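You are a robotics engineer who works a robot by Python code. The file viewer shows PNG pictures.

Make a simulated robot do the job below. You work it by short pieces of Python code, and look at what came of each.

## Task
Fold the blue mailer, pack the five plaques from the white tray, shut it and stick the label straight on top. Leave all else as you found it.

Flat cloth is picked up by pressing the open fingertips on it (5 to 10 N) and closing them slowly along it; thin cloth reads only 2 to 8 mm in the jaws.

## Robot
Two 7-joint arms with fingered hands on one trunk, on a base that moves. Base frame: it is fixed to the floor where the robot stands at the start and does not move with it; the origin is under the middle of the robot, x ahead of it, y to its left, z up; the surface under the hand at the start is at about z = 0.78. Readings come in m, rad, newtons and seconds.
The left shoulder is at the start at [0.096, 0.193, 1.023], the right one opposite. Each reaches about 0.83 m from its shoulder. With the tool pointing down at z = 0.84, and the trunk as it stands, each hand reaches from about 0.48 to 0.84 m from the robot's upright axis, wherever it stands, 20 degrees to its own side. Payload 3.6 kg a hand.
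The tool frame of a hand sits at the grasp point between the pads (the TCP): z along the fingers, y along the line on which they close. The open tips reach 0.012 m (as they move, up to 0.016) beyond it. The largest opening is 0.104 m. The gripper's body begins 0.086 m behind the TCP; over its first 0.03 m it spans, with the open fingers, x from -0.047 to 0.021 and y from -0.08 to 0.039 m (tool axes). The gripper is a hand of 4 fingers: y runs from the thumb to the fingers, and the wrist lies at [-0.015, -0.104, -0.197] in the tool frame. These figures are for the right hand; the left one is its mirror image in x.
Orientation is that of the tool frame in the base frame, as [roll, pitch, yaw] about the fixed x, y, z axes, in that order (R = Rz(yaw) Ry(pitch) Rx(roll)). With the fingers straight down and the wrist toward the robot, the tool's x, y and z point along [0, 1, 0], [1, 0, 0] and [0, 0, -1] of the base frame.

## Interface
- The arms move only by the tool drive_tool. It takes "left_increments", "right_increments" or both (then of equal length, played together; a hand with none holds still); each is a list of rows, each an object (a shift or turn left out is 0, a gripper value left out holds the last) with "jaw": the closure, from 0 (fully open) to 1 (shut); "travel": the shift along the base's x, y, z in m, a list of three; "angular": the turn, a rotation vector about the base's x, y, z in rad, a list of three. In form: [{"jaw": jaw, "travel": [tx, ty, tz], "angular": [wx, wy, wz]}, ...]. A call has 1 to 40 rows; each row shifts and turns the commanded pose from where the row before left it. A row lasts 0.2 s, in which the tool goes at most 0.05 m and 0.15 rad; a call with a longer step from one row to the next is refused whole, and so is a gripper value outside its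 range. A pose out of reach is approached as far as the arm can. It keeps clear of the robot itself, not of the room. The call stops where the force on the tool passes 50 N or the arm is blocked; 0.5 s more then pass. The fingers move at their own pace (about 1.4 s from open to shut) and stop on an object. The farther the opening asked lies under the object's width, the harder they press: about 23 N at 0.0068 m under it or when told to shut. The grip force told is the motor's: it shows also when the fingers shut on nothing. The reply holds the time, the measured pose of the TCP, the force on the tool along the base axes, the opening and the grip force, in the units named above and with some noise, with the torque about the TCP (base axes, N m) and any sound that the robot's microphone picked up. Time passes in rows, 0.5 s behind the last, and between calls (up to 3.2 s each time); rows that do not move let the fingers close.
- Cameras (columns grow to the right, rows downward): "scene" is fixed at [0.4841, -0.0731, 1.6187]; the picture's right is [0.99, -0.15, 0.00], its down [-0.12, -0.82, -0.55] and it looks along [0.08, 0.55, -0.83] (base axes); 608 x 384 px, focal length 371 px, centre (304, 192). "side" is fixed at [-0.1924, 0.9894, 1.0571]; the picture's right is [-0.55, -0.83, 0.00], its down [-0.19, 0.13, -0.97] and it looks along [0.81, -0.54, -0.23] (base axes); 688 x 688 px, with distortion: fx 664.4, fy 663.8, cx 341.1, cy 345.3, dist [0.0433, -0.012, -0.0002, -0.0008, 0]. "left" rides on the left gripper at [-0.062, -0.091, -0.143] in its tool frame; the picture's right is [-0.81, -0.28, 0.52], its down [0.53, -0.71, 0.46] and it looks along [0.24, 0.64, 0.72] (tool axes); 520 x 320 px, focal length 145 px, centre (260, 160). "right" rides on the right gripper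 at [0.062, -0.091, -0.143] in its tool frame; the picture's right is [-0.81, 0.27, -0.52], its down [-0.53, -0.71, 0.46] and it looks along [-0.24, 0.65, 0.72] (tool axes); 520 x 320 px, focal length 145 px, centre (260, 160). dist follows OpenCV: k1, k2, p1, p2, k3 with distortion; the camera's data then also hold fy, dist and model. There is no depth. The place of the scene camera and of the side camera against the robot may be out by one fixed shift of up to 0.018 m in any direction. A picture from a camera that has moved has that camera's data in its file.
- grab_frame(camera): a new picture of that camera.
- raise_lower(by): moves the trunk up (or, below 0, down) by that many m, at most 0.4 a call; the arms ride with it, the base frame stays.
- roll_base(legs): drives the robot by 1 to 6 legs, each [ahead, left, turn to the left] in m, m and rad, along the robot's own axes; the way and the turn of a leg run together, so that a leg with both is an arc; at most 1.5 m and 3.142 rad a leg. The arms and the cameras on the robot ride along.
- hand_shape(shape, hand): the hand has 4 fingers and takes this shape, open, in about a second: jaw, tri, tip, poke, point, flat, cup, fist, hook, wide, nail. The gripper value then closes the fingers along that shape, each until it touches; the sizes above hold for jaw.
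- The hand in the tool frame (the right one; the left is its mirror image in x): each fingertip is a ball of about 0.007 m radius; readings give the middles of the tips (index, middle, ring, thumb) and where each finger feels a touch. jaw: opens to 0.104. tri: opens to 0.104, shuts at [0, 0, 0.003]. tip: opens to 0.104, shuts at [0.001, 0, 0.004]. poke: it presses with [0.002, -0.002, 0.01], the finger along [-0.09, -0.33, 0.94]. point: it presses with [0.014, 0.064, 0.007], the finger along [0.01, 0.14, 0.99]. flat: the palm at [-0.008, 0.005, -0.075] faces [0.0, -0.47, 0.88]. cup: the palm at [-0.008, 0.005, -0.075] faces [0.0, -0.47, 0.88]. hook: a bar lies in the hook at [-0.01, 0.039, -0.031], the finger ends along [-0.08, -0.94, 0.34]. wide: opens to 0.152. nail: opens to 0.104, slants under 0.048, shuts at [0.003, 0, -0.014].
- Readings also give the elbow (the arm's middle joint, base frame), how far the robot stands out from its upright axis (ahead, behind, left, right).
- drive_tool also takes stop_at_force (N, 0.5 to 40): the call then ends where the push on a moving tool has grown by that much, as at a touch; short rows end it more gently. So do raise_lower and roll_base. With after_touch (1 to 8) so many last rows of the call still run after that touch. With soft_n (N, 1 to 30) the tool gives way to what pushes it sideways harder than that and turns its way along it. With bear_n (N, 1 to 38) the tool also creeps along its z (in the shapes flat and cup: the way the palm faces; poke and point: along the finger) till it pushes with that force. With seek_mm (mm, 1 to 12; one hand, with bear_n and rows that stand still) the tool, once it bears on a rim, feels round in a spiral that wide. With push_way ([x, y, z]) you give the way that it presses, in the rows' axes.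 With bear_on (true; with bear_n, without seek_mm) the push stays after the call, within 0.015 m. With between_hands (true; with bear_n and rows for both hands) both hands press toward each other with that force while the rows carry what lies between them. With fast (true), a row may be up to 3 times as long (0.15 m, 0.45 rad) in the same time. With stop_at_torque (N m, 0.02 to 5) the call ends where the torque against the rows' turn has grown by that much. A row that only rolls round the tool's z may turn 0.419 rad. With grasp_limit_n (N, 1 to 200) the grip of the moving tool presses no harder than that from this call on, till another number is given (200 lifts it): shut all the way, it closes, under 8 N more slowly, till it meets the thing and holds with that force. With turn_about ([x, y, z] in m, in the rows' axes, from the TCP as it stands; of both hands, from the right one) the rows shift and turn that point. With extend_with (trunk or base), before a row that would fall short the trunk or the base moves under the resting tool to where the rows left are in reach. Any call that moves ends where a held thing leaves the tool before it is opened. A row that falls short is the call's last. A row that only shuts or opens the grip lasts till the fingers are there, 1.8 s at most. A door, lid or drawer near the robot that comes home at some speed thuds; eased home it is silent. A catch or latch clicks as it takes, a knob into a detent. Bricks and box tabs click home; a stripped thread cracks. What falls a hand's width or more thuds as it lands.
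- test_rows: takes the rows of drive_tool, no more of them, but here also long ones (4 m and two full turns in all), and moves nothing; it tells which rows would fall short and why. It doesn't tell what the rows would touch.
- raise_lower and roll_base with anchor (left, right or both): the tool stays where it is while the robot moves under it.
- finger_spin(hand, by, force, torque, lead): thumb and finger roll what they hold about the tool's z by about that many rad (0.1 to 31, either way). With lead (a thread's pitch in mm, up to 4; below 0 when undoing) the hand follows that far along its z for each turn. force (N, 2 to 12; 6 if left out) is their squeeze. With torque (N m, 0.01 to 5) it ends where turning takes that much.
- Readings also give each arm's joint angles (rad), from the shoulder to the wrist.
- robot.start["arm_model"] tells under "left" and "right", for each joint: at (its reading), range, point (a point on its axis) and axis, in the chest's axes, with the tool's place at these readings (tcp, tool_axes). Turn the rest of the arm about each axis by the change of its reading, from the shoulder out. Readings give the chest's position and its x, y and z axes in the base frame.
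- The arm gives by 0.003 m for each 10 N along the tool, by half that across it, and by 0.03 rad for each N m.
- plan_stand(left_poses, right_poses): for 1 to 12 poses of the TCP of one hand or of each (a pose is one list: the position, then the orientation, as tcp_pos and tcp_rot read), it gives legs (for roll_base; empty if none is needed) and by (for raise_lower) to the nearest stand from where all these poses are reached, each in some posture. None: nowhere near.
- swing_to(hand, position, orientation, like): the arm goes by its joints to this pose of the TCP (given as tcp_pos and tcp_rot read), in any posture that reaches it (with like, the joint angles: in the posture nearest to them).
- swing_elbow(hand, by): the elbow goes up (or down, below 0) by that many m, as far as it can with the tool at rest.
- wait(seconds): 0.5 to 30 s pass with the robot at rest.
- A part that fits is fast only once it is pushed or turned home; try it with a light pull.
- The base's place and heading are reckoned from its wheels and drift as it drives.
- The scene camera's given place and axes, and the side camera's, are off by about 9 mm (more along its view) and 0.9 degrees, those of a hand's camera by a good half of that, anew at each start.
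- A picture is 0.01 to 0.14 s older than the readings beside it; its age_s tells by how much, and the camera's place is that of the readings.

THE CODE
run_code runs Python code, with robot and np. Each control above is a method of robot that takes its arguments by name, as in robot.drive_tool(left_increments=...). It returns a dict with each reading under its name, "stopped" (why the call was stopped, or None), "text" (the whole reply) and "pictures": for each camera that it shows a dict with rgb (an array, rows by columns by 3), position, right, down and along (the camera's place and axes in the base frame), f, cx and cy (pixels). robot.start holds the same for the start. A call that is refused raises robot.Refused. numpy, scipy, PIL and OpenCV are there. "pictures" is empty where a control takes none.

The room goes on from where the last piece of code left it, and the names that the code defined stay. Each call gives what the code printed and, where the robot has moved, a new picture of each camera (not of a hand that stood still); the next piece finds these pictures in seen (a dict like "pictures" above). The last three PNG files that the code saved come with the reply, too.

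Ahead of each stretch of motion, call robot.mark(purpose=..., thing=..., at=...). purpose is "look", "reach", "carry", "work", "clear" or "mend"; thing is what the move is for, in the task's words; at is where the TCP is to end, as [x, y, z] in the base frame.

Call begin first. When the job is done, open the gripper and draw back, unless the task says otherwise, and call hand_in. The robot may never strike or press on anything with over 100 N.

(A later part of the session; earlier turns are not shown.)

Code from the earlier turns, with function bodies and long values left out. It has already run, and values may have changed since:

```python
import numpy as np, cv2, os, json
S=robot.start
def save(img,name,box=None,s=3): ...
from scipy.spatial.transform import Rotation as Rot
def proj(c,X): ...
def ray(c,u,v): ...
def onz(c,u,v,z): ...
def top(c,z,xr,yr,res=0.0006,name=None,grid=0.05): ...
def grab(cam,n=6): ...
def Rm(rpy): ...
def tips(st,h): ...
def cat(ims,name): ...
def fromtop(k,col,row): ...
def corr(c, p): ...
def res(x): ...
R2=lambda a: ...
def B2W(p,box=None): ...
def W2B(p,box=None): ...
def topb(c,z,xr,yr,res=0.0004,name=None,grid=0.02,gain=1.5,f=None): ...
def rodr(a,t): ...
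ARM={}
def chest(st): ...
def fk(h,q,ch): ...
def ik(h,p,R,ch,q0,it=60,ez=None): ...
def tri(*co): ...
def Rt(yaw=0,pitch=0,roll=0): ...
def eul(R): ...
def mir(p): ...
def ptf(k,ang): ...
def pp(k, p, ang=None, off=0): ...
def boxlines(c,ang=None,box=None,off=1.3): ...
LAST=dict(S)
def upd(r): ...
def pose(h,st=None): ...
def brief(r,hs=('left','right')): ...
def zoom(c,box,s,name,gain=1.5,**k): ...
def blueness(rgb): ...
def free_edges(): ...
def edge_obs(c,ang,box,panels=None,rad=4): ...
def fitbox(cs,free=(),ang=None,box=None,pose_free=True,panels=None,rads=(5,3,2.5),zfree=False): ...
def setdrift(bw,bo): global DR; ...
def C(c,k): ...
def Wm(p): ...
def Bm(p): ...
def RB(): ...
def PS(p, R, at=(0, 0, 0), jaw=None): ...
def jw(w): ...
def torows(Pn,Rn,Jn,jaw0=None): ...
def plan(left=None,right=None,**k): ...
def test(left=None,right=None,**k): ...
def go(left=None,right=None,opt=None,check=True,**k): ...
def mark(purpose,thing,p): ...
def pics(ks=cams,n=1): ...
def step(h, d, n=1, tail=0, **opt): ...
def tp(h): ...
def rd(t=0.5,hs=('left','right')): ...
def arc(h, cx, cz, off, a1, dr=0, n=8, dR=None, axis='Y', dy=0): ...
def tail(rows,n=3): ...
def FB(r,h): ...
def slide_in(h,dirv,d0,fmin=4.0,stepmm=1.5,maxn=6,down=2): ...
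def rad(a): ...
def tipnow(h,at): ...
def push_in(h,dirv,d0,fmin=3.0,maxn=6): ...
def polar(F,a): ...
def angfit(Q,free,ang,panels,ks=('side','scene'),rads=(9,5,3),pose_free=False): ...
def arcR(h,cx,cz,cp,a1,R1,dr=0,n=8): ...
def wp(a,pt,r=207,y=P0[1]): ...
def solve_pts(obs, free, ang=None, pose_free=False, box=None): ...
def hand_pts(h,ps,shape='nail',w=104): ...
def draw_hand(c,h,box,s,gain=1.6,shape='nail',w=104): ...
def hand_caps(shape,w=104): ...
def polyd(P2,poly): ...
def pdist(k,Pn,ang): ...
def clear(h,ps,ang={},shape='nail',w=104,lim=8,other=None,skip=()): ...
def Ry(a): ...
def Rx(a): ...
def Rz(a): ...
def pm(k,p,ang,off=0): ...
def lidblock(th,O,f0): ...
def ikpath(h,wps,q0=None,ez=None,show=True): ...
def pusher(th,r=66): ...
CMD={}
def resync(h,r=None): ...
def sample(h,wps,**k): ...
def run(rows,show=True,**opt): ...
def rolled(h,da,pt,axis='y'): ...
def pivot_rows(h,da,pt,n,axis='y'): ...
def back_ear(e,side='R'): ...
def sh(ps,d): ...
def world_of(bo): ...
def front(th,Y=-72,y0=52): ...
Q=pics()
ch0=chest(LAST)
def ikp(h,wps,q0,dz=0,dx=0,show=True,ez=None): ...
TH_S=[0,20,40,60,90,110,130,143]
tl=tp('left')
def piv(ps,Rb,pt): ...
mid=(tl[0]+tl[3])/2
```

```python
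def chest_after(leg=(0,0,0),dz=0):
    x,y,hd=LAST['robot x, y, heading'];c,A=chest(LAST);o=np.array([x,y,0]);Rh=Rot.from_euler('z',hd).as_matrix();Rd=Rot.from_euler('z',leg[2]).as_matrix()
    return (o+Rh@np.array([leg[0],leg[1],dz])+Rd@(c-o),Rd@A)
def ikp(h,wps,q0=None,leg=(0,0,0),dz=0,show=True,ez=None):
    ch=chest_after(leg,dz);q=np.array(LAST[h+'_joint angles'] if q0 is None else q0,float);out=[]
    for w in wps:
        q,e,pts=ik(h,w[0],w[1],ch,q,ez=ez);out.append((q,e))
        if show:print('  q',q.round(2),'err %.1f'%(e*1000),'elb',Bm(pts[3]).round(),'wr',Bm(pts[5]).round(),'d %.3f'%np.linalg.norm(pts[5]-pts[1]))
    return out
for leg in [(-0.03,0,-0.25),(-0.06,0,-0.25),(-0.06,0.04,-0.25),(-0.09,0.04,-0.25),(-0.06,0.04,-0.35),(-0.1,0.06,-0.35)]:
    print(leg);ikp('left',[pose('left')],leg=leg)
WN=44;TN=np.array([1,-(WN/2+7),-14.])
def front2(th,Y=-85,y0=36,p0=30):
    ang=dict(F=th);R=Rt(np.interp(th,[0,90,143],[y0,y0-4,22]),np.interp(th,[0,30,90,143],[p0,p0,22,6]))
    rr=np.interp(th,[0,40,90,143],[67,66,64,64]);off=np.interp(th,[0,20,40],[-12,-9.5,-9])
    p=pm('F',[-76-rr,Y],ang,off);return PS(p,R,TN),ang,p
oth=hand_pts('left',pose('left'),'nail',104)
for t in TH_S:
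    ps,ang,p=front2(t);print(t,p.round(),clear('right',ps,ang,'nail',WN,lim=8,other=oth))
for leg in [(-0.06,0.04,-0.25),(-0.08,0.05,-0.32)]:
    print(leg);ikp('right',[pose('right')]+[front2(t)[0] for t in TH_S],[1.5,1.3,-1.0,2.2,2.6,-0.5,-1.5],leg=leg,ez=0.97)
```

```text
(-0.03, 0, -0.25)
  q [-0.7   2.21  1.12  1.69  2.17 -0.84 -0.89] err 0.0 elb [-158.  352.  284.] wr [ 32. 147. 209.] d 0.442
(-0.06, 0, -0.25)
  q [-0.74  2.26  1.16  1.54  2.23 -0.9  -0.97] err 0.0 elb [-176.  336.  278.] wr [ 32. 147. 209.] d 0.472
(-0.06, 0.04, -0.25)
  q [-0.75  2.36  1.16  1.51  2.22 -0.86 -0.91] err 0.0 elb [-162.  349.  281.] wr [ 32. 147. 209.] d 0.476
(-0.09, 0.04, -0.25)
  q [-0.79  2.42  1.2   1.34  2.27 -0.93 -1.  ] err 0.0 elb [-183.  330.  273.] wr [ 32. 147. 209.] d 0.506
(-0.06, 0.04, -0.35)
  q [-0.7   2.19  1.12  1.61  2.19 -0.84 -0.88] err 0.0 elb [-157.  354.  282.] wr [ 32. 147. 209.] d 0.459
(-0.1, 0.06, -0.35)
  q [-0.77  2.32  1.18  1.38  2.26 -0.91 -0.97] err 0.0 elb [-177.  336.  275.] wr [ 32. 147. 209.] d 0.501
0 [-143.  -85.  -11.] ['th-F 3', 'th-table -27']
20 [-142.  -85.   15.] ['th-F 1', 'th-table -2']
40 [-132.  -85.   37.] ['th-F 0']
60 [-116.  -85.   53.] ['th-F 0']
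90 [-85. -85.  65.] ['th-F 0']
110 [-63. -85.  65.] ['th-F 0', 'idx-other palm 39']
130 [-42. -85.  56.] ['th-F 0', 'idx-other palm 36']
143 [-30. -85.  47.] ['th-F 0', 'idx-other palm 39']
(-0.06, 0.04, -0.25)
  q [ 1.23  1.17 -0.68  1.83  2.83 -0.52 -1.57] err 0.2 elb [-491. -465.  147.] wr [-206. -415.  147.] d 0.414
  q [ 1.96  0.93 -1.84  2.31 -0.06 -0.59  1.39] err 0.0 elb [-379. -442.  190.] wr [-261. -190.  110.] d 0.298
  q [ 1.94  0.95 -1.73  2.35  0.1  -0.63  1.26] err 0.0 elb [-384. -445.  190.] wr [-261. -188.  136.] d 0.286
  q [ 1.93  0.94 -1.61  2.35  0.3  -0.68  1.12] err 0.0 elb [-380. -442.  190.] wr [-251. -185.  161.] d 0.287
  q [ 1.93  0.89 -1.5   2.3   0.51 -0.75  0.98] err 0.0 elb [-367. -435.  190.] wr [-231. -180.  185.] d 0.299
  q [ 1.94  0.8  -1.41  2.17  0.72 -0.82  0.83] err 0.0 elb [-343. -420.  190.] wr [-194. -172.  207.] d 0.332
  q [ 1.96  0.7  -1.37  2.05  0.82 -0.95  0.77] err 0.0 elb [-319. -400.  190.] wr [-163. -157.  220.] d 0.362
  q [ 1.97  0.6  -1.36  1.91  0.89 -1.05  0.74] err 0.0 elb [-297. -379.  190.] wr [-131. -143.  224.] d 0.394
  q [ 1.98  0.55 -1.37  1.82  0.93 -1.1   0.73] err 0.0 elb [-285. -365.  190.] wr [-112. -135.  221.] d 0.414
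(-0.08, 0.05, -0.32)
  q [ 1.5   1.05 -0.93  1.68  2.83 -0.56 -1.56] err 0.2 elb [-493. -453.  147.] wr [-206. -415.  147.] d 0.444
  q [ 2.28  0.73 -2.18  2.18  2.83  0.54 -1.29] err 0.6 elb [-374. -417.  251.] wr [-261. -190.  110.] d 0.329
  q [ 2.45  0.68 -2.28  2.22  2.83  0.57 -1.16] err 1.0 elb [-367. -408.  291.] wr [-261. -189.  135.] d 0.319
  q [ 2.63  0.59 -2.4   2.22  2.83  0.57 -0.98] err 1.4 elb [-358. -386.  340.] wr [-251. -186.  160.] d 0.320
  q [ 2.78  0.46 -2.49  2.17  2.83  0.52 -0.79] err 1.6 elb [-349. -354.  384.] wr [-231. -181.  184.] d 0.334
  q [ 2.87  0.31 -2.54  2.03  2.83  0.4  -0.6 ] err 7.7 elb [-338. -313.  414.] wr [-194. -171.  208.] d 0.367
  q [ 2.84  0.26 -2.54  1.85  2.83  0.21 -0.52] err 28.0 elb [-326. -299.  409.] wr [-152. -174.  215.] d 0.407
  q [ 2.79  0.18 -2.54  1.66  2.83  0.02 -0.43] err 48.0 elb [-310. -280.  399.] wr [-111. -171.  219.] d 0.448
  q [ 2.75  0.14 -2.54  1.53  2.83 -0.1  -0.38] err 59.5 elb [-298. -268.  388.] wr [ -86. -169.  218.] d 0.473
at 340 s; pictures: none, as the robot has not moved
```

```python
def ride(ps,leg):
    x,y,hd=LAST['robot x, y, heading'];o=np.array([x,y,0]);Rh=Rot.from_euler('z',hd).as_matrix();Rd=Rot.from_euler('z',leg[2]).as_matrix()
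    return (o+Rh@np.array([leg[0],leg[1],0])+Rd@(ps[0]-o),Rd@ps[1])
def sim(h,wps,start=None,q0=None,leg=(0,0,0),ez=None,every=3,dz=0):
    Pn,Rn,Jn=sample(h,wps,start=start or CMD[h]);ch=chest_after(leg,dz);q=np.array(LAST[h+'_joint angles'] if q0 is None else q0,float);e0=None
    for i in range(len(Pn)):
        z=fk(h,q,ch)[2][3][2];zt=None if ez is None else z+np.clip(ez-z,-0.01,0.01)
        qn,e,pts=ik(h,Pn[i],Rn[i].as_matrix(),ch,q,ez=zt);dq=np.abs(qn-q).max();q=qn
        if i%every==0 or e>0.002 or i==len(Pn)-1:print('  %2d'%i,Bm(Pn[i]).round(),'q',q.round(2),'err %.1f dq %.2f'%(e*1000,dq),'elb',Bm(pts[3]).round(),'d %.3f'%np.linalg.norm(pts[5]-pts[1]))
    return q
WF=50;TF=np.array([0,-(WF/2+7.5),2.5])
def front3(th,Y=-80,y0=25):
    ang=dict(F=th);R=Rt(np.interp(th,[0,90,143],[y0,y0,18]),np.interp(th,[0,40,90,143],[50,50,36,16]))
    rr=np.interp(th,[0,20,40,60,143],[67,63,60,59,60]);off=np.interp(th,[0,20,40,55],[-20,-16,-11,-9.2])
    p=pm('F',[-76-rr,Y],ang,off);return PS(p,R,TF,jaw=jw(WF)),ang,p
for t in [0,10,20,30,40,60,90,110,130,143]:
    ps,ang,p=front3(t);print(t,p.round(),clear('right',ps,ang,'jaw',WF,lim=8,other=oth))
leg=(-0.08,0.03,-0.3)
st=ride(pose('right'),leg);print(Bm(st[0]),eul(st[1]) if 0 else '')
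W=[PS([-200,-190,70],Rt(30,30),TF,jaw=jw(WF)),sh(front3(0)[0],[-30,-8,5]),front3(0)[0]]+[front3(t)[0] for t in TH_S[1:]]
q=sim('right',W,start=st,leg=leg,ez=0.95,every=2)
ikp('left',[pose('left')],leg=leg)
```

```text
0 [-143.  -80.  -19.] ['th-F -2', 'th-table -25']
10 [-143.  -80.   -5.] ['th-F -1', 'th-table -12']
20 [-141.  -80.    8.] ['th-F 0', 'th-table 1']
30 [-136.  -80.   20.] ['th-F 1']
40 [-129.  -80.   31.] ['th-F 1']
60 [-113.  -80.   48.] ['th-F 0']
90 [-85. -80.  61.] ['th-F 0']
110 [-64. -80.  60.] ['th-F 0']
130 [-45. -80.  53.] ['th-F 1']
143 [-34. -80.  45.] ['th-F 1', 'f-other idx 39']
[-233.68240138 -342.44387686  120.78126894] 
   0 [-234. -342.  121.] q [ 2.9   2.05 -2.4   2.21  2.83 -0.48 -1.6 ] err 0.1 dq 0.04 elb [-711. -436.  151.] d 0.323
   2 [-217. -299.  118.] q [ 2.92  1.93 -2.44  2.33  2.51 -0.28 -1.24] err 0.0 dq 0.24 elb [-687. -455.  170.] d 0.290
   4 [-198. -248.  109.] q [ 2.94  1.68 -2.52  2.44  1.14 -0.12  0.22] err 0.2 dq 1.03 elb [-635. -484.  218.] d 0.262
   6 [-181. -194.   94.] q [ 2.11  1.4  -1.67  2.48  0.57 -0.38  0.91] err 3.7 dq 0.32 elb [-556. -496.  237.] d 0.250
   7 [-174. -167.   84.] q [ 2.03  1.28 -1.61  2.48  0.45 -0.49  1.02] err 8.8 dq 0.12 elb [-520. -494.  226.] d 0.250
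   8 [-168. -138.   63.] q [ 2.03  1.17 -1.8   2.48 -0.13 -0.57  1.48] err 11.0 dq 0.58 elb [-487. -487.  216.] d 0.250
  10 [-157.  -87.   16.] q [ 2.05  0.83 -2.2   2.4  -0.8  -1.03  1.97] err 0.0 dq 0.25 elb [-397. -449.  195.] d 0.273
  12 [-124.  -72.   33.] q [ 1.95  0.8  -1.98  2.33 -0.7  -0.96  1.88] err 0.0 dq 0.18 elb [-391. -440.  175.] d 0.292
  14 [-90. -71.  74.] q [ 1.88  0.79 -1.61  2.31 -0.16 -0.82  1.47] err 0.0 dq 0.35 elb [-390. -438.  170.] d 0.297
  16 [-51. -69.  81.] q [ 1.89  0.68 -1.41  2.15  0.34 -0.88  1.11] err 0.0 dq 0.20 elb [-359. -416.  170.] d 0.336
  18 [-24. -70.  71.] q [ 1.9   0.55 -1.34  1.99  0.57 -1.    0.94] err 0.0 dq 0.10 elb [-331. -390.  170.] d 0.376
  20 [ -5. -71.  56.] q [ 1.91  0.46 -1.31  1.84  0.69 -1.09  0.85] err 0.0 dq 0.07 elb [-312. -366.  170.] d 0.411
  q [-0.76  2.29  1.17  1.46  2.24 -0.9  -0.97] err 0.0 elb [-176.  337.  277.] wr [ 32. 147. 209.] d 0.486
at 340 s; pictures: none, as the robot has not moved
```

```python
leg=(-0.105,0.03,-0.31)
mark('reach','front wall of the mailer',front3(0)[0])
r=upd(robot.roll_base(legs=[list(leg)],anchor='left'));brief(r);print(r['robot x, y, heading'],r['right_joint angles'],r['left_joint angles'])
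resync('left');resync('right')
print([l for l in r['text'].split('\n') if l.split(':')[0] not in S])
Q=pics(n=2)
a,b=fitbox([Q['left']],panels=['base','F','sL','sR','iR','eFR','eFL','iL'],rads=(8,4,3))
a2,b2=fitbox([Q['side'],Q['scene']],panels=['base','F','sL','sR','iR','eFR','eFL','iL'],rads=(8,4,3))
a3,b3=fitbox([Q['right']],panels=['base','F','sL','sR','iR','eFR','eFL','iL'],rads=(8,4,3))
zoom(Q['left'],(0,0,520,320),2,'a.png',1.3,lines=boxlines(Q['left'],box=b));zoom(Q['right'],(0,0,520,320),2,'b.png',1.3,lines=boxlines(Q['right'],box=b))
```

```text
stopped: None t 343.6
  left B [14.5 46.9 10.7] F [0.0, 3.3, 14.1] w 0.0937 ff 0.0 elb [0.1559, 0.4507, 1.0556] left_touch: [[0.0004, 0.0607, 0.0062], None, None, [-0.0006, -0.0582, 0.0088]]
  right B [-258.3 -331.2  121.2] F [-0.6, -0.3, -0.3] w 0.0611 ff 0.0 elb [-0.2089, -0.405, 0.9347]
[-0.201, 0.0779, -0.047] [2.873, 2.032, -2.389, 2.208, 2.876, -0.469, -1.634] [-0.784, 2.356, 1.194, 1.349, 2.271, -0.934, -0.995]
['left_still pressing with: 14', 'left_touch: [[0.0004, 0.0607, 0.0062], -, -, [-0.0006, -0.0582, 0.0088]]']
fit n [82] rms 0.34 dxy,yaw,z [-0.29 -1.12  0.18  0.  ] {}
fit n [41, 22] rms 1.10 dxy,yaw,z [ 1.49 -4.96 -0.22  0.  ] {}
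fit n [74] rms 0.36 dxy,yaw,z [-0.87 -5.51 -0.43  0.  ] {}
at 346 s; pictures: scene, right, side, a.png, b.png
```

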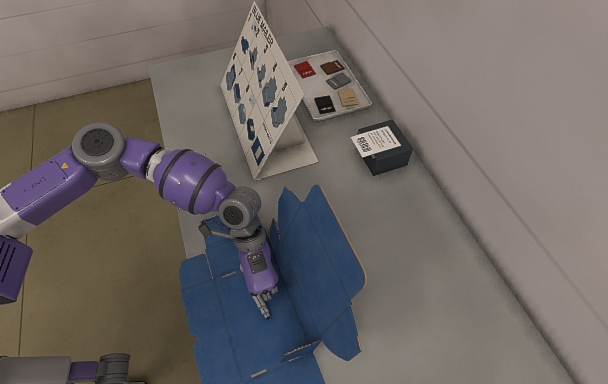

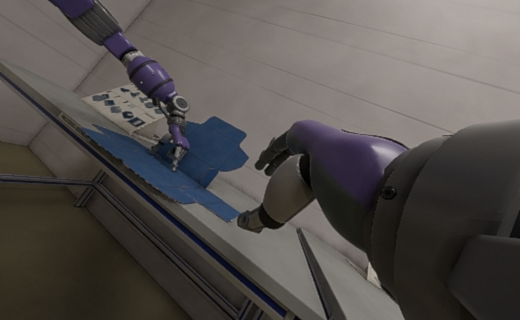

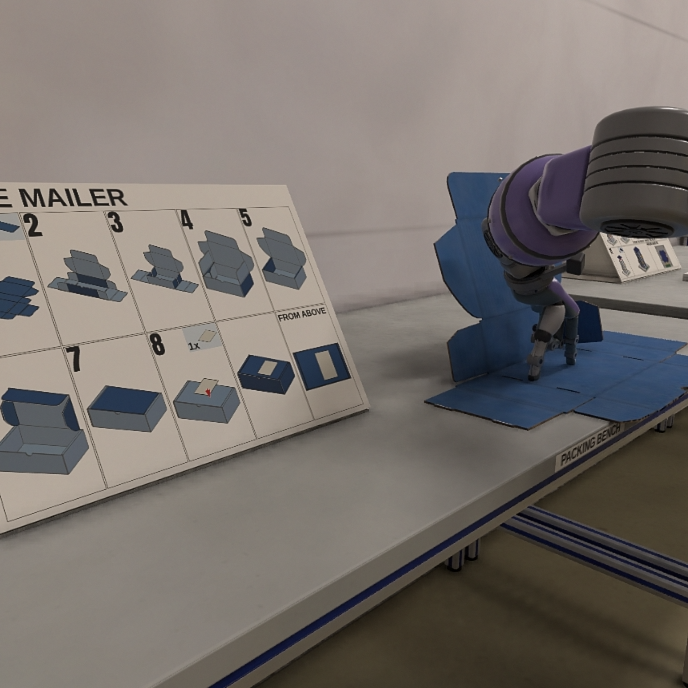

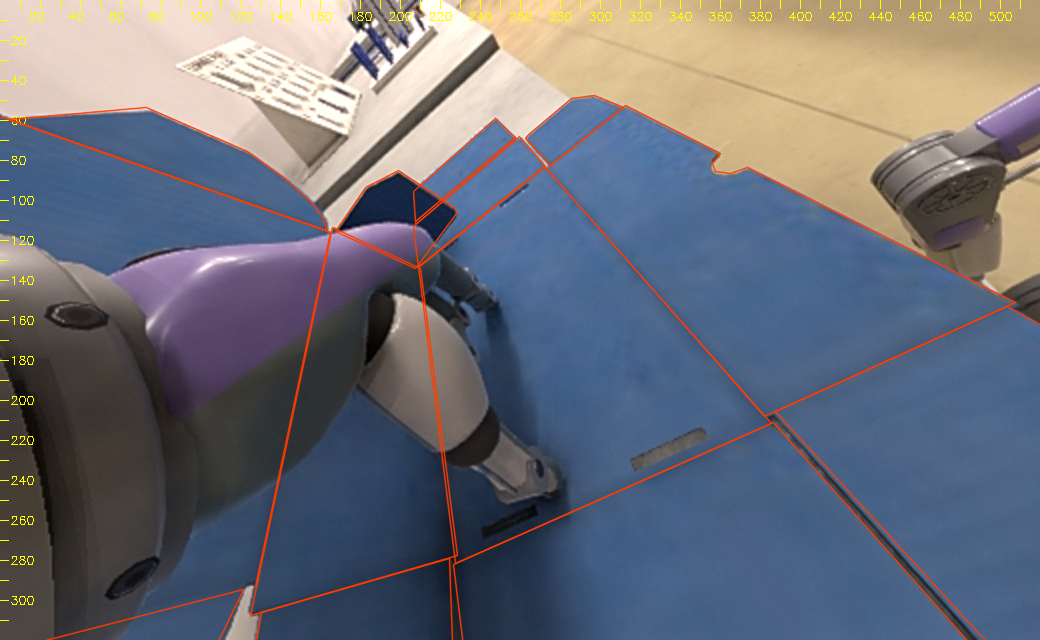

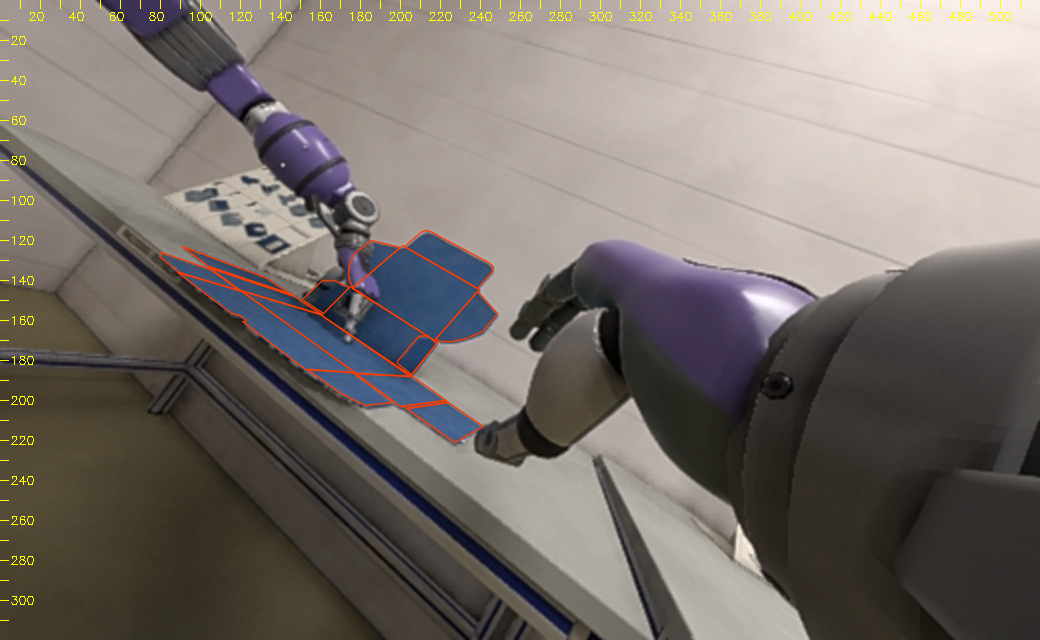

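```python
bw=world_of(b2);BOX=b;setdrift(bw,BOX)
oth=hand_pts('left',pose('left'),'nail',104)
f3=lambda t:front3(t,Y=-80,y0=30)
W0=[PS([-215,-225,75],Rt(32,28),TF,jaw=jw(WF)),sh(f3(0)[0],[-32,-12,4])]
W=W0+[f3(0)[0]]+[f3(t)[0] for t in TH_S[1:]]
q=sim('right',W,ez=0.95,every=2)
print(test(None,W))
Pn,Rn,Jn=sample('right',W0+[f3(0)[0]])
for i in range(len(Pn)):print(i,Bm(Pn[i]).round(),clear('right',(Pn[i],Rn[i].as_matrix()),{},'jaw',WF,lim=15))
```

```text
0 [-259. -329.  121.] q [ 2.9   2.04 -2.41  2.21  2.83 -0.47 -1.6 ] err 0.1 dq 0.04 elb [-737. -416.  152.] d 0.323
   2 [-236. -297.  118.] q [ 2.94  1.9  -2.44  2.28  2.53 -0.32 -1.25] err 0.0 dq 0.20 elb [-707. -441.  178.] d 0.305
   4 [-211. -258.  108.] q [ 2.94  1.63 -2.48  2.33  1.92 -0.17 -0.52] err 0.2 dq 0.46 elb [-652. -468.  231.] d 0.291
   6 [-192. -210.   92.] q [ 2.09  1.39 -1.56  2.35  1.2  -0.39  0.31] err 0.0 dq 0.28 elb [-583. -478.  239.] d 0.286
   8 [-177. -154.   59.] q [ 1.99  1.24 -1.73  2.39 -0.03 -0.35  1.37] err 0.0 dq 0.70 elb [-540. -474.  217.] d 0.275
  10 [-163.  -99.   19.] q [ 2.    0.98 -2.04  2.31 -0.84 -0.67  2.03] err 0.0 dq 0.28 elb [-467. -453.  197.] d 0.296
  12 [-126.  -71.   13.] q [ 1.94  0.82 -1.98  2.18 -0.87 -0.73  2.07] err 0.0 dq 0.11 elb [-426. -429.  177.] d 0.331
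  14 [-101.  -70.   69.] q [ 1.86  0.85 -1.61  2.21 -0.3  -0.57  1.57] err 0.0 dq 0.37 elb [-433. -432.  170.] d 0.322
  16 [-60. -68.  82.] q [ 1.87  0.72 -1.4   2.07  0.42 -0.63  0.97] err 0.0 dq 0.30 elb [-399. -410.  170.] d 0.357
  18 [-33. -68.  76.] q [ 1.89  0.59 -1.33  1.94  0.62 -0.84  0.83] err 0.0 dq 0.09 elb [-368. -384.  170.] d 0.387
  20 [-12. -70.  63.] q [ 1.9   0.48 -1.3   1.8   0.71 -0.98  0.77] err 0.0 dq 0.07 elb [-344. -359.  170.] d 0.419
  21 [ -5. -71.  56.] q [ 1.91  0.44 -1.29  1.74  0.74 -1.03  0.75] err 0.0 dq 0.06 elb [-335. -347.  170.] d 0.433
21 rows: ['every row is in reach']
True
0 [-259. -329.  121.] []
1 [-247. -314.  120.] []
2 [-234. -295.  117.] []
3 [-220. -273.  112.] []
4 [-207. -249.  105.] []
5 [-196. -223.   97.] []
6 [-188. -196.   86.] []
7 [-180. -166.   67.] []
8 [-173. -137.   46.] []
9 [-166. -111.   27.] ['th-table -4']
10 [-161.  -90.   15.] ['th-table -18']
11 [-150.  -76.   10.] ['th-F 13', 'th-table -24']
12 [-127.  -71.    8.] ['th-F -3', 'th-table -25']
at 348 s; pictures: scene, side
```

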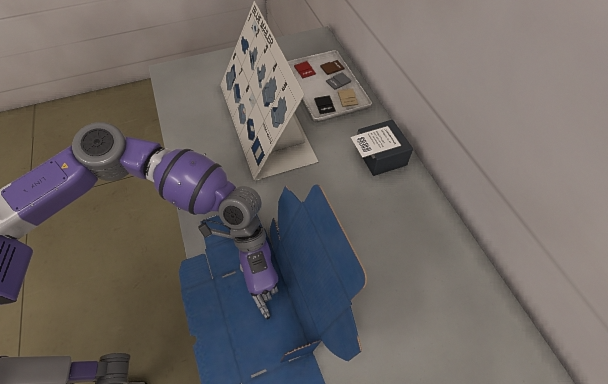

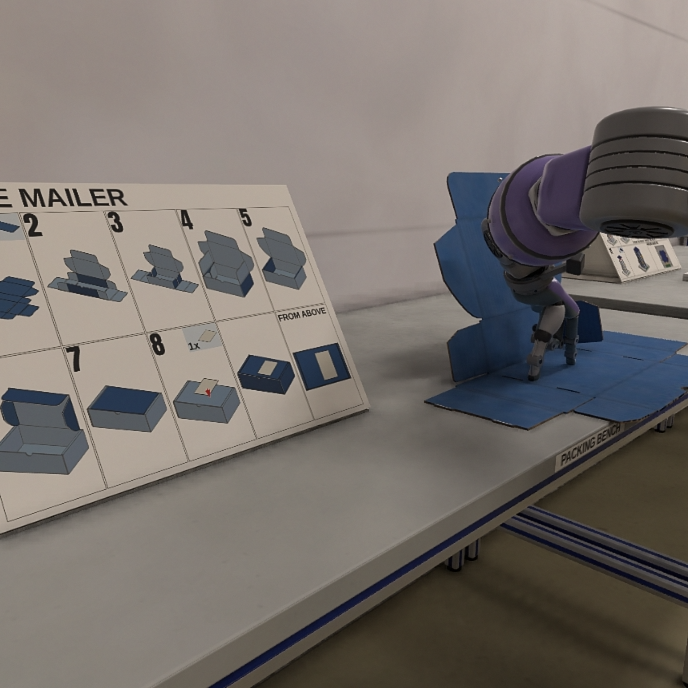

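```python
mark('work','hold the mailer blank down',pose('left'))
r=step('left',[0,0,0],5,bear_n=24,bear_on=True,push_way=[0,0,-1])
mark('reach','front wall of the mailer',W0[-1])
r=run(tail(plan(None,W0,v=0.03,w=0.08),2),stop_at_force=10) if 0 else run(plan(None,W0,v=0.028,w=0.08))
print(tp('right'),r['right_joint angles'])
Q=pics(n=2)
a3,b3=fitbox([Q['right']],panels=['base','F','sL','sR','iR','eFR','eFL','iL','B','lid','wR'],rads=(8,4,3),zfree=True)
a,b=fitbox([Q['left']],panels=['base','F','sL','sR','iR','eFR','eFL','iL'],rads=(8,4,3))
T=tips(LAST,'right')
zoom(Q['right'],(100,60,400,320),3.5,'a.png',1.5,lines=boxlines(Q['right']),pts=proj(Q['right'],T))
zoom(Q['side'],(540,340,688,480),6,'b.png',1.5,lines=boxlines(Q['side']),pts=proj(Q['side'],T))
zoom(Q['left'],(240,10,420,130),5,'c.png',1.2,lines=boxlines(Q['left']),pts=proj(Q['left'],T))
```

```text
!! left off its command by [0.1 0.5 6.6]
t 350.3 stopped: None
   left [16.5 45.9  9.7] F [ 0.2  3.7 22. ] w 0.0942 ff 0.2 elb [-180.  329.  272.] touch [0, 3] bear
   right [-261.  -329.5  121.2] F [ 0.   0.2 -0.1] w 0.0611 ff 0.1 elb [-735. -417.  155.] touch [] 
t 354.6 stopped: None
   left [16.5 46.2  9.6] F [ 0.5  4.6 22.7] w 0.0935 ff 0.0 elb [-180.  329.  272.] touch [0, 3] bear
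   right [-156.8  -82.2    9.3] F [-0.1 -0.5 -0.6] w 0.0511 ff 0.2 elb [-538. -414.   60.] touch [] 
[[-138.4  -66.1   31.8]
 [-130.7  -79.3   32.1]
 [-124.6  -94.7   34.9]
 [-172.4  -91.8  -18.4]] [1.103, 0.895, -1.075, 2.26, -0.497, -0.375, 1.314]
fit n [15] rms 0.65 dxy,yaw,z [-30.89 -30.73  -3.65   0.35] {}
fit n [69] rms 0.50 dxy,yaw,z [ 0.34 -2.01 -0.05  0.  ] {}
at 357 s; pictures: scene, right, side, a.png, b.png, c.png
```

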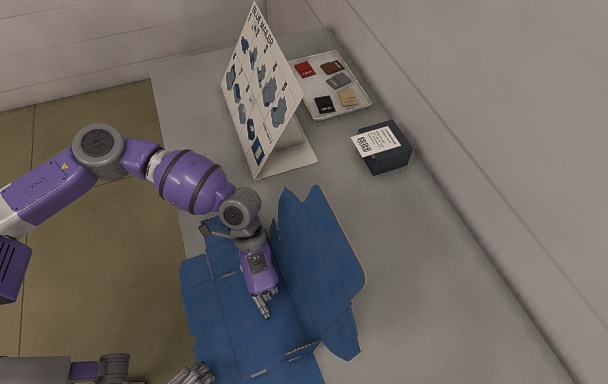

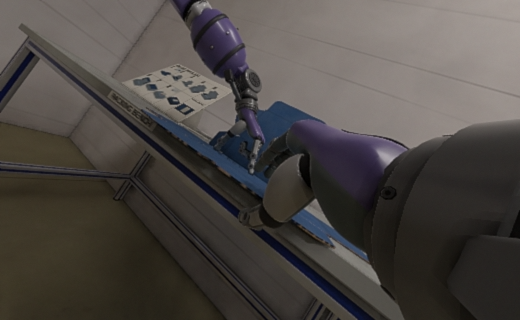

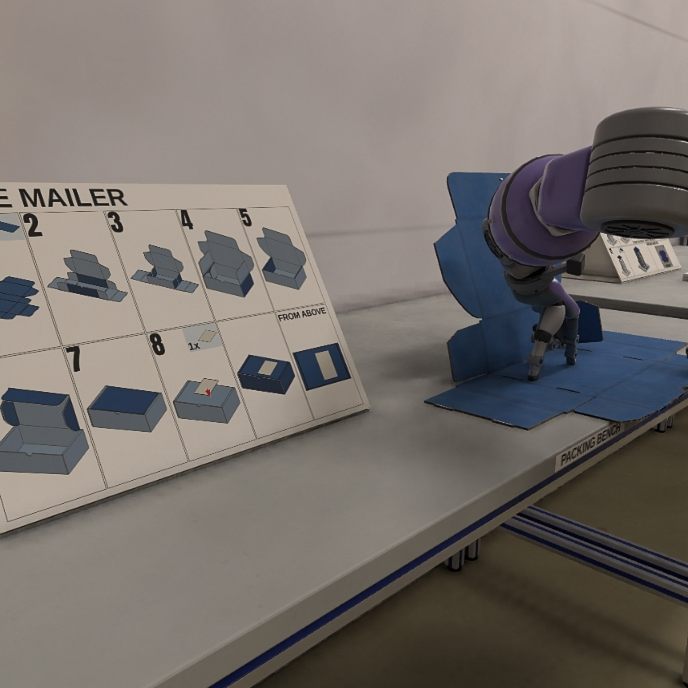

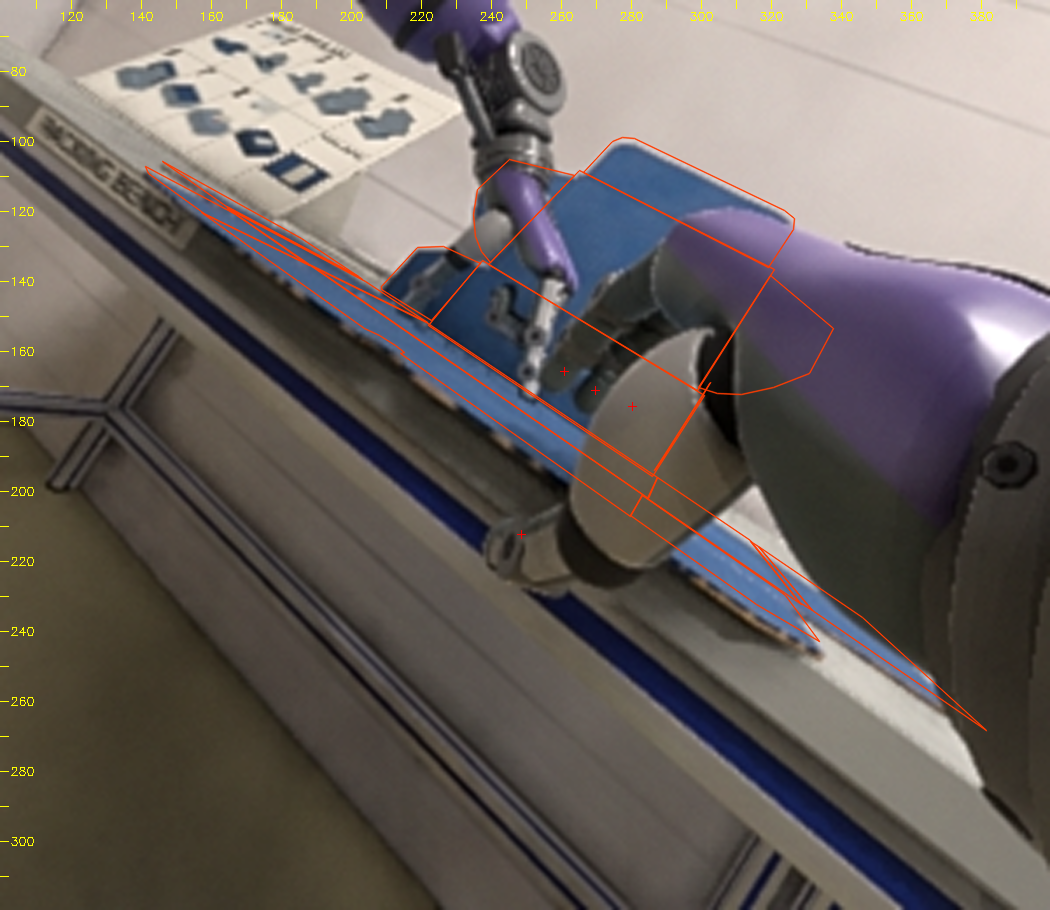

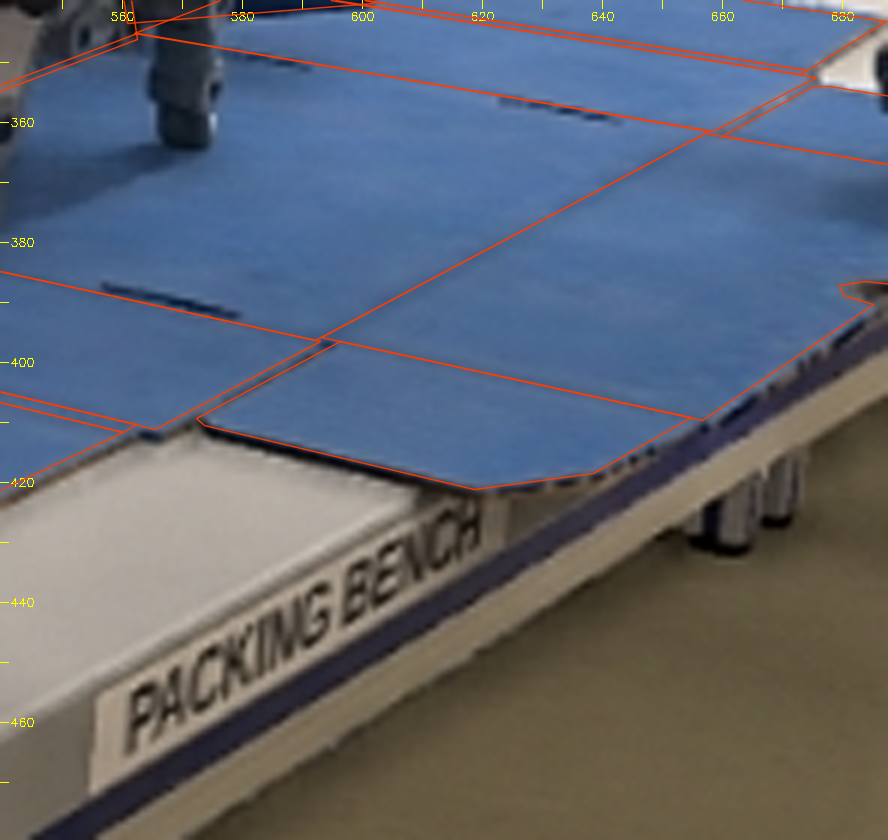

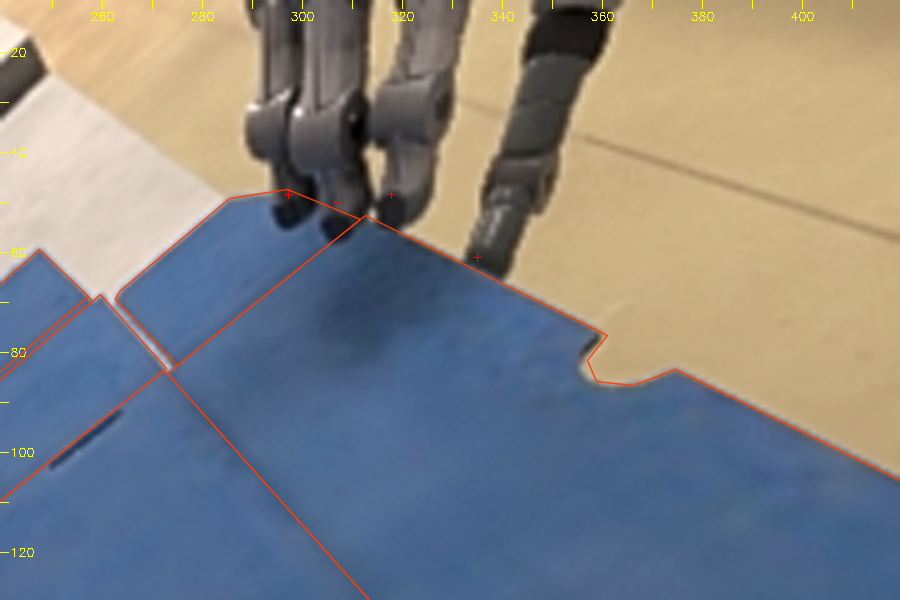

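```python
mark('work','fold up the front wall',f3(140)[0])
r=run(tail(plan(None,[f3(0)[0]],v=0.012),3),stop_at_force=8)
print(tp('right'),r['right_touch'] if 'right_touch' in r else None)
if not r['stopped']:
    r=run(tail(plan(None,[f3(t)[0] for t in (10,20,30,40,50)],v=0.008),2),stop_at_force=14)
    print(tp('right'),r.get('right_touch'))
Q=pics()
a,b=angfit(Q,['F'],{'F':48},['F','eFL','eFR'],ks=('side','scene','left'))
zoom(Q['side'],(420,250,688,480),4,'b.png',1.5,lines=boxlines(Q['side'],a))
zoom(Q['left'],(200,0,520,220),3,'c.png',1.2,lines=boxlines(Q['left'],a))
```

```text
t 360.2 stopped: None
   left [16.7 46.2  9.5] F [ 0.9  3.4 23.8] w 0.0936 ff 0.0 elb [-179.  328.  272.] touch [0, 3] bear
   right [-126.5  -71.3    5.2] F [ 0.2  0.  -0.2] w 0.0511 ff 0.0 elb [-508. -401.   57.] touch [] 
[[-108.1  -55.1   27.6]
 [-100.3  -68.3   28. ]
 [ -94.2  -83.7   30.8]
 [-142.1  -80.8  -22.5]] None
t 363.6 stopped: None
   left [16.9 46.   9.3] F [ 2.9  2.8 22.8] w 0.0935 ff 0.1 elb [-178.  329.  269.] touch [0, 3] bear
   right [-105.3  -70.1   64.3] F [-5.2 -0.5 -2. ] w 0.0503 ff 0.0 elb [-457. -420.  110.] touch [3] 
[[ -86.   -53.6   85.6]
 [ -78.2  -66.7   85.9]
 [ -72.   -82.1   88.7]
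 [-122.2  -80.2   37.5]] [None, None, None, [-0.0005, -0.0287, 0.002]]
fit n [0, 26, 35] rms 0.83 dxy,yaw,z [-0.  0.  0.  0.] {'F': np.float64(42.0)}
at 365 s; pictures: scene, right, side, b.png, c.png
```

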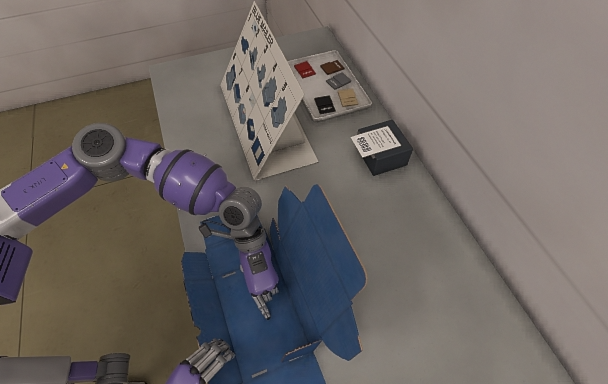

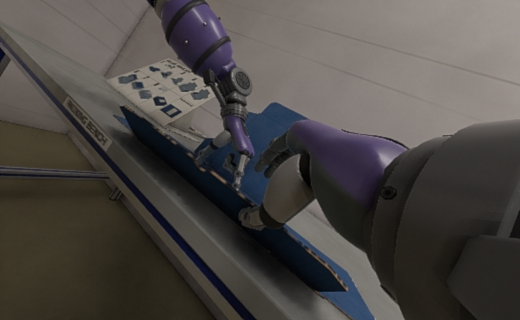

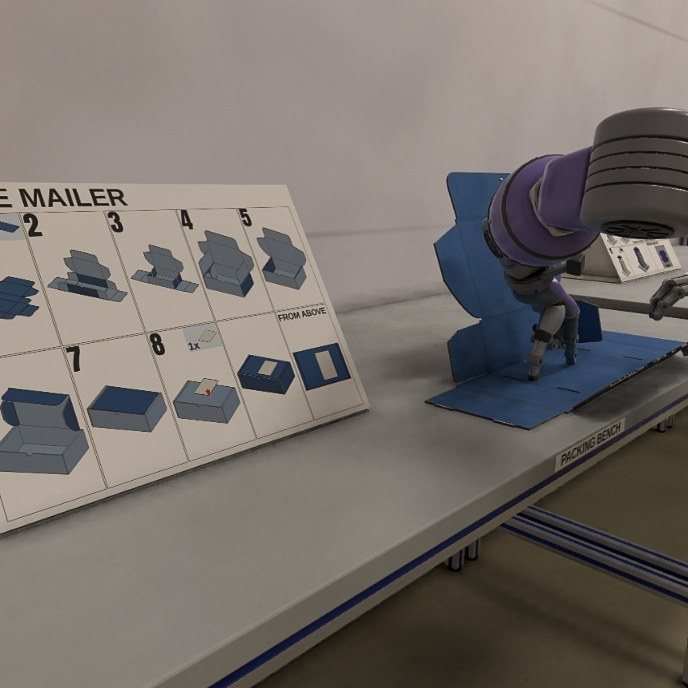

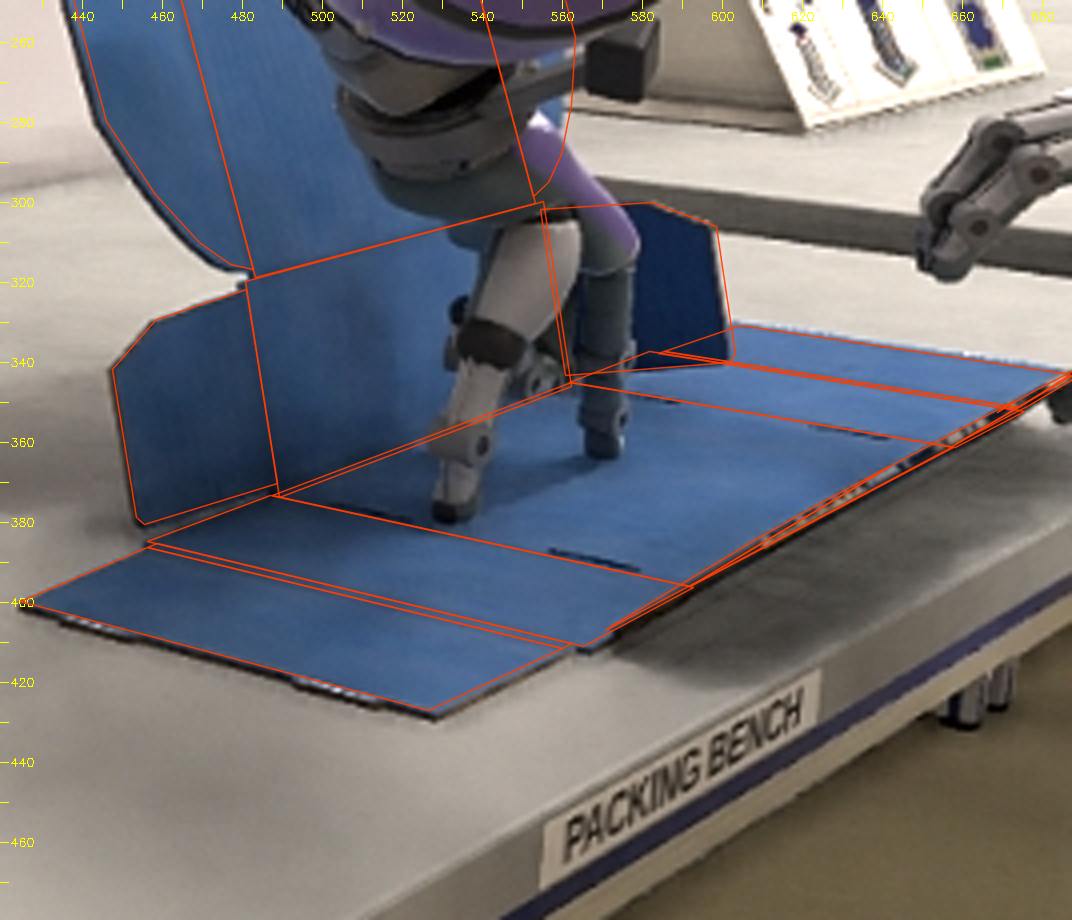

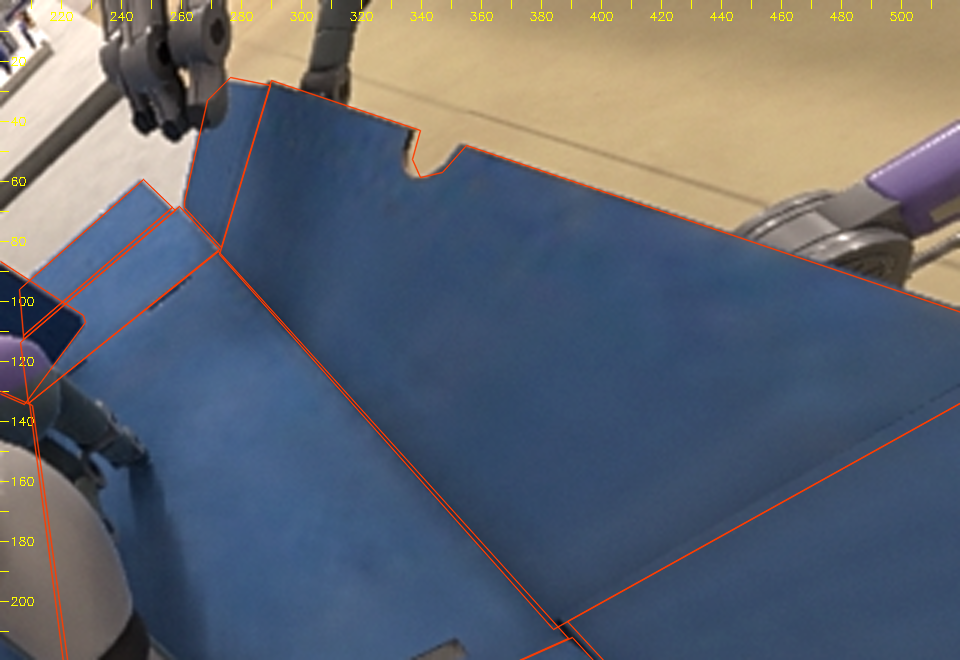

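```python
r=run(tail(plan(None,[sh(f3(t)[0],[1,0,2]) for t in (60,75,90,105,120,132)],v=0.012),2),stop_at_force=12)
print(tp('right'),r.get('right_touch'))
Q=pics()
a,b=angfit(Q,['F','eFL','eFR'],{'F':126},['F','eFL','eFR'],ks=('side','scene','left'),rads=(12,7,4,3))
zoom(Q['side'],(420,250,688,480),4,'b.png',1.5,lines=boxlines(Q['side'],a))
zoom(Q['left'],(150,0,520,320),3,'c.png',1.2,lines=boxlines(Q['left'],a))
```

```text
t 371.8 stopped: None
   left [16.8 45.8  9.3] F [ 2.8  2.2 22.9] w 0.0934 ff 0.2 elb [-181.  331.  271.] touch [0, 3] bear
   right [-15.5 -68.8  67.8] F [-4.   0.6  0.8] w 0.05 ff 0.1 elb [-343. -370.  228.] touch [3] 
[[ 12.8 -53.1  75.2]
 [ 18.5 -67.3  75.5]
 [ 23.6 -82.9  79.1]
 [-42.7 -79.8  54.3]] [None, None, None, [-0.0057, -0.0344, 0.0105]]
fit n [31, 12, 31] rms 1.50 dxy,yaw,z [-0. -0. -0.  0.] {'F': np.float64(128.7), 'eFL': np.float64(-4.9), 'eFR': np.float64(-0.8)}
at 373 s; pictures: scene, right, side, b.png, c.png
```

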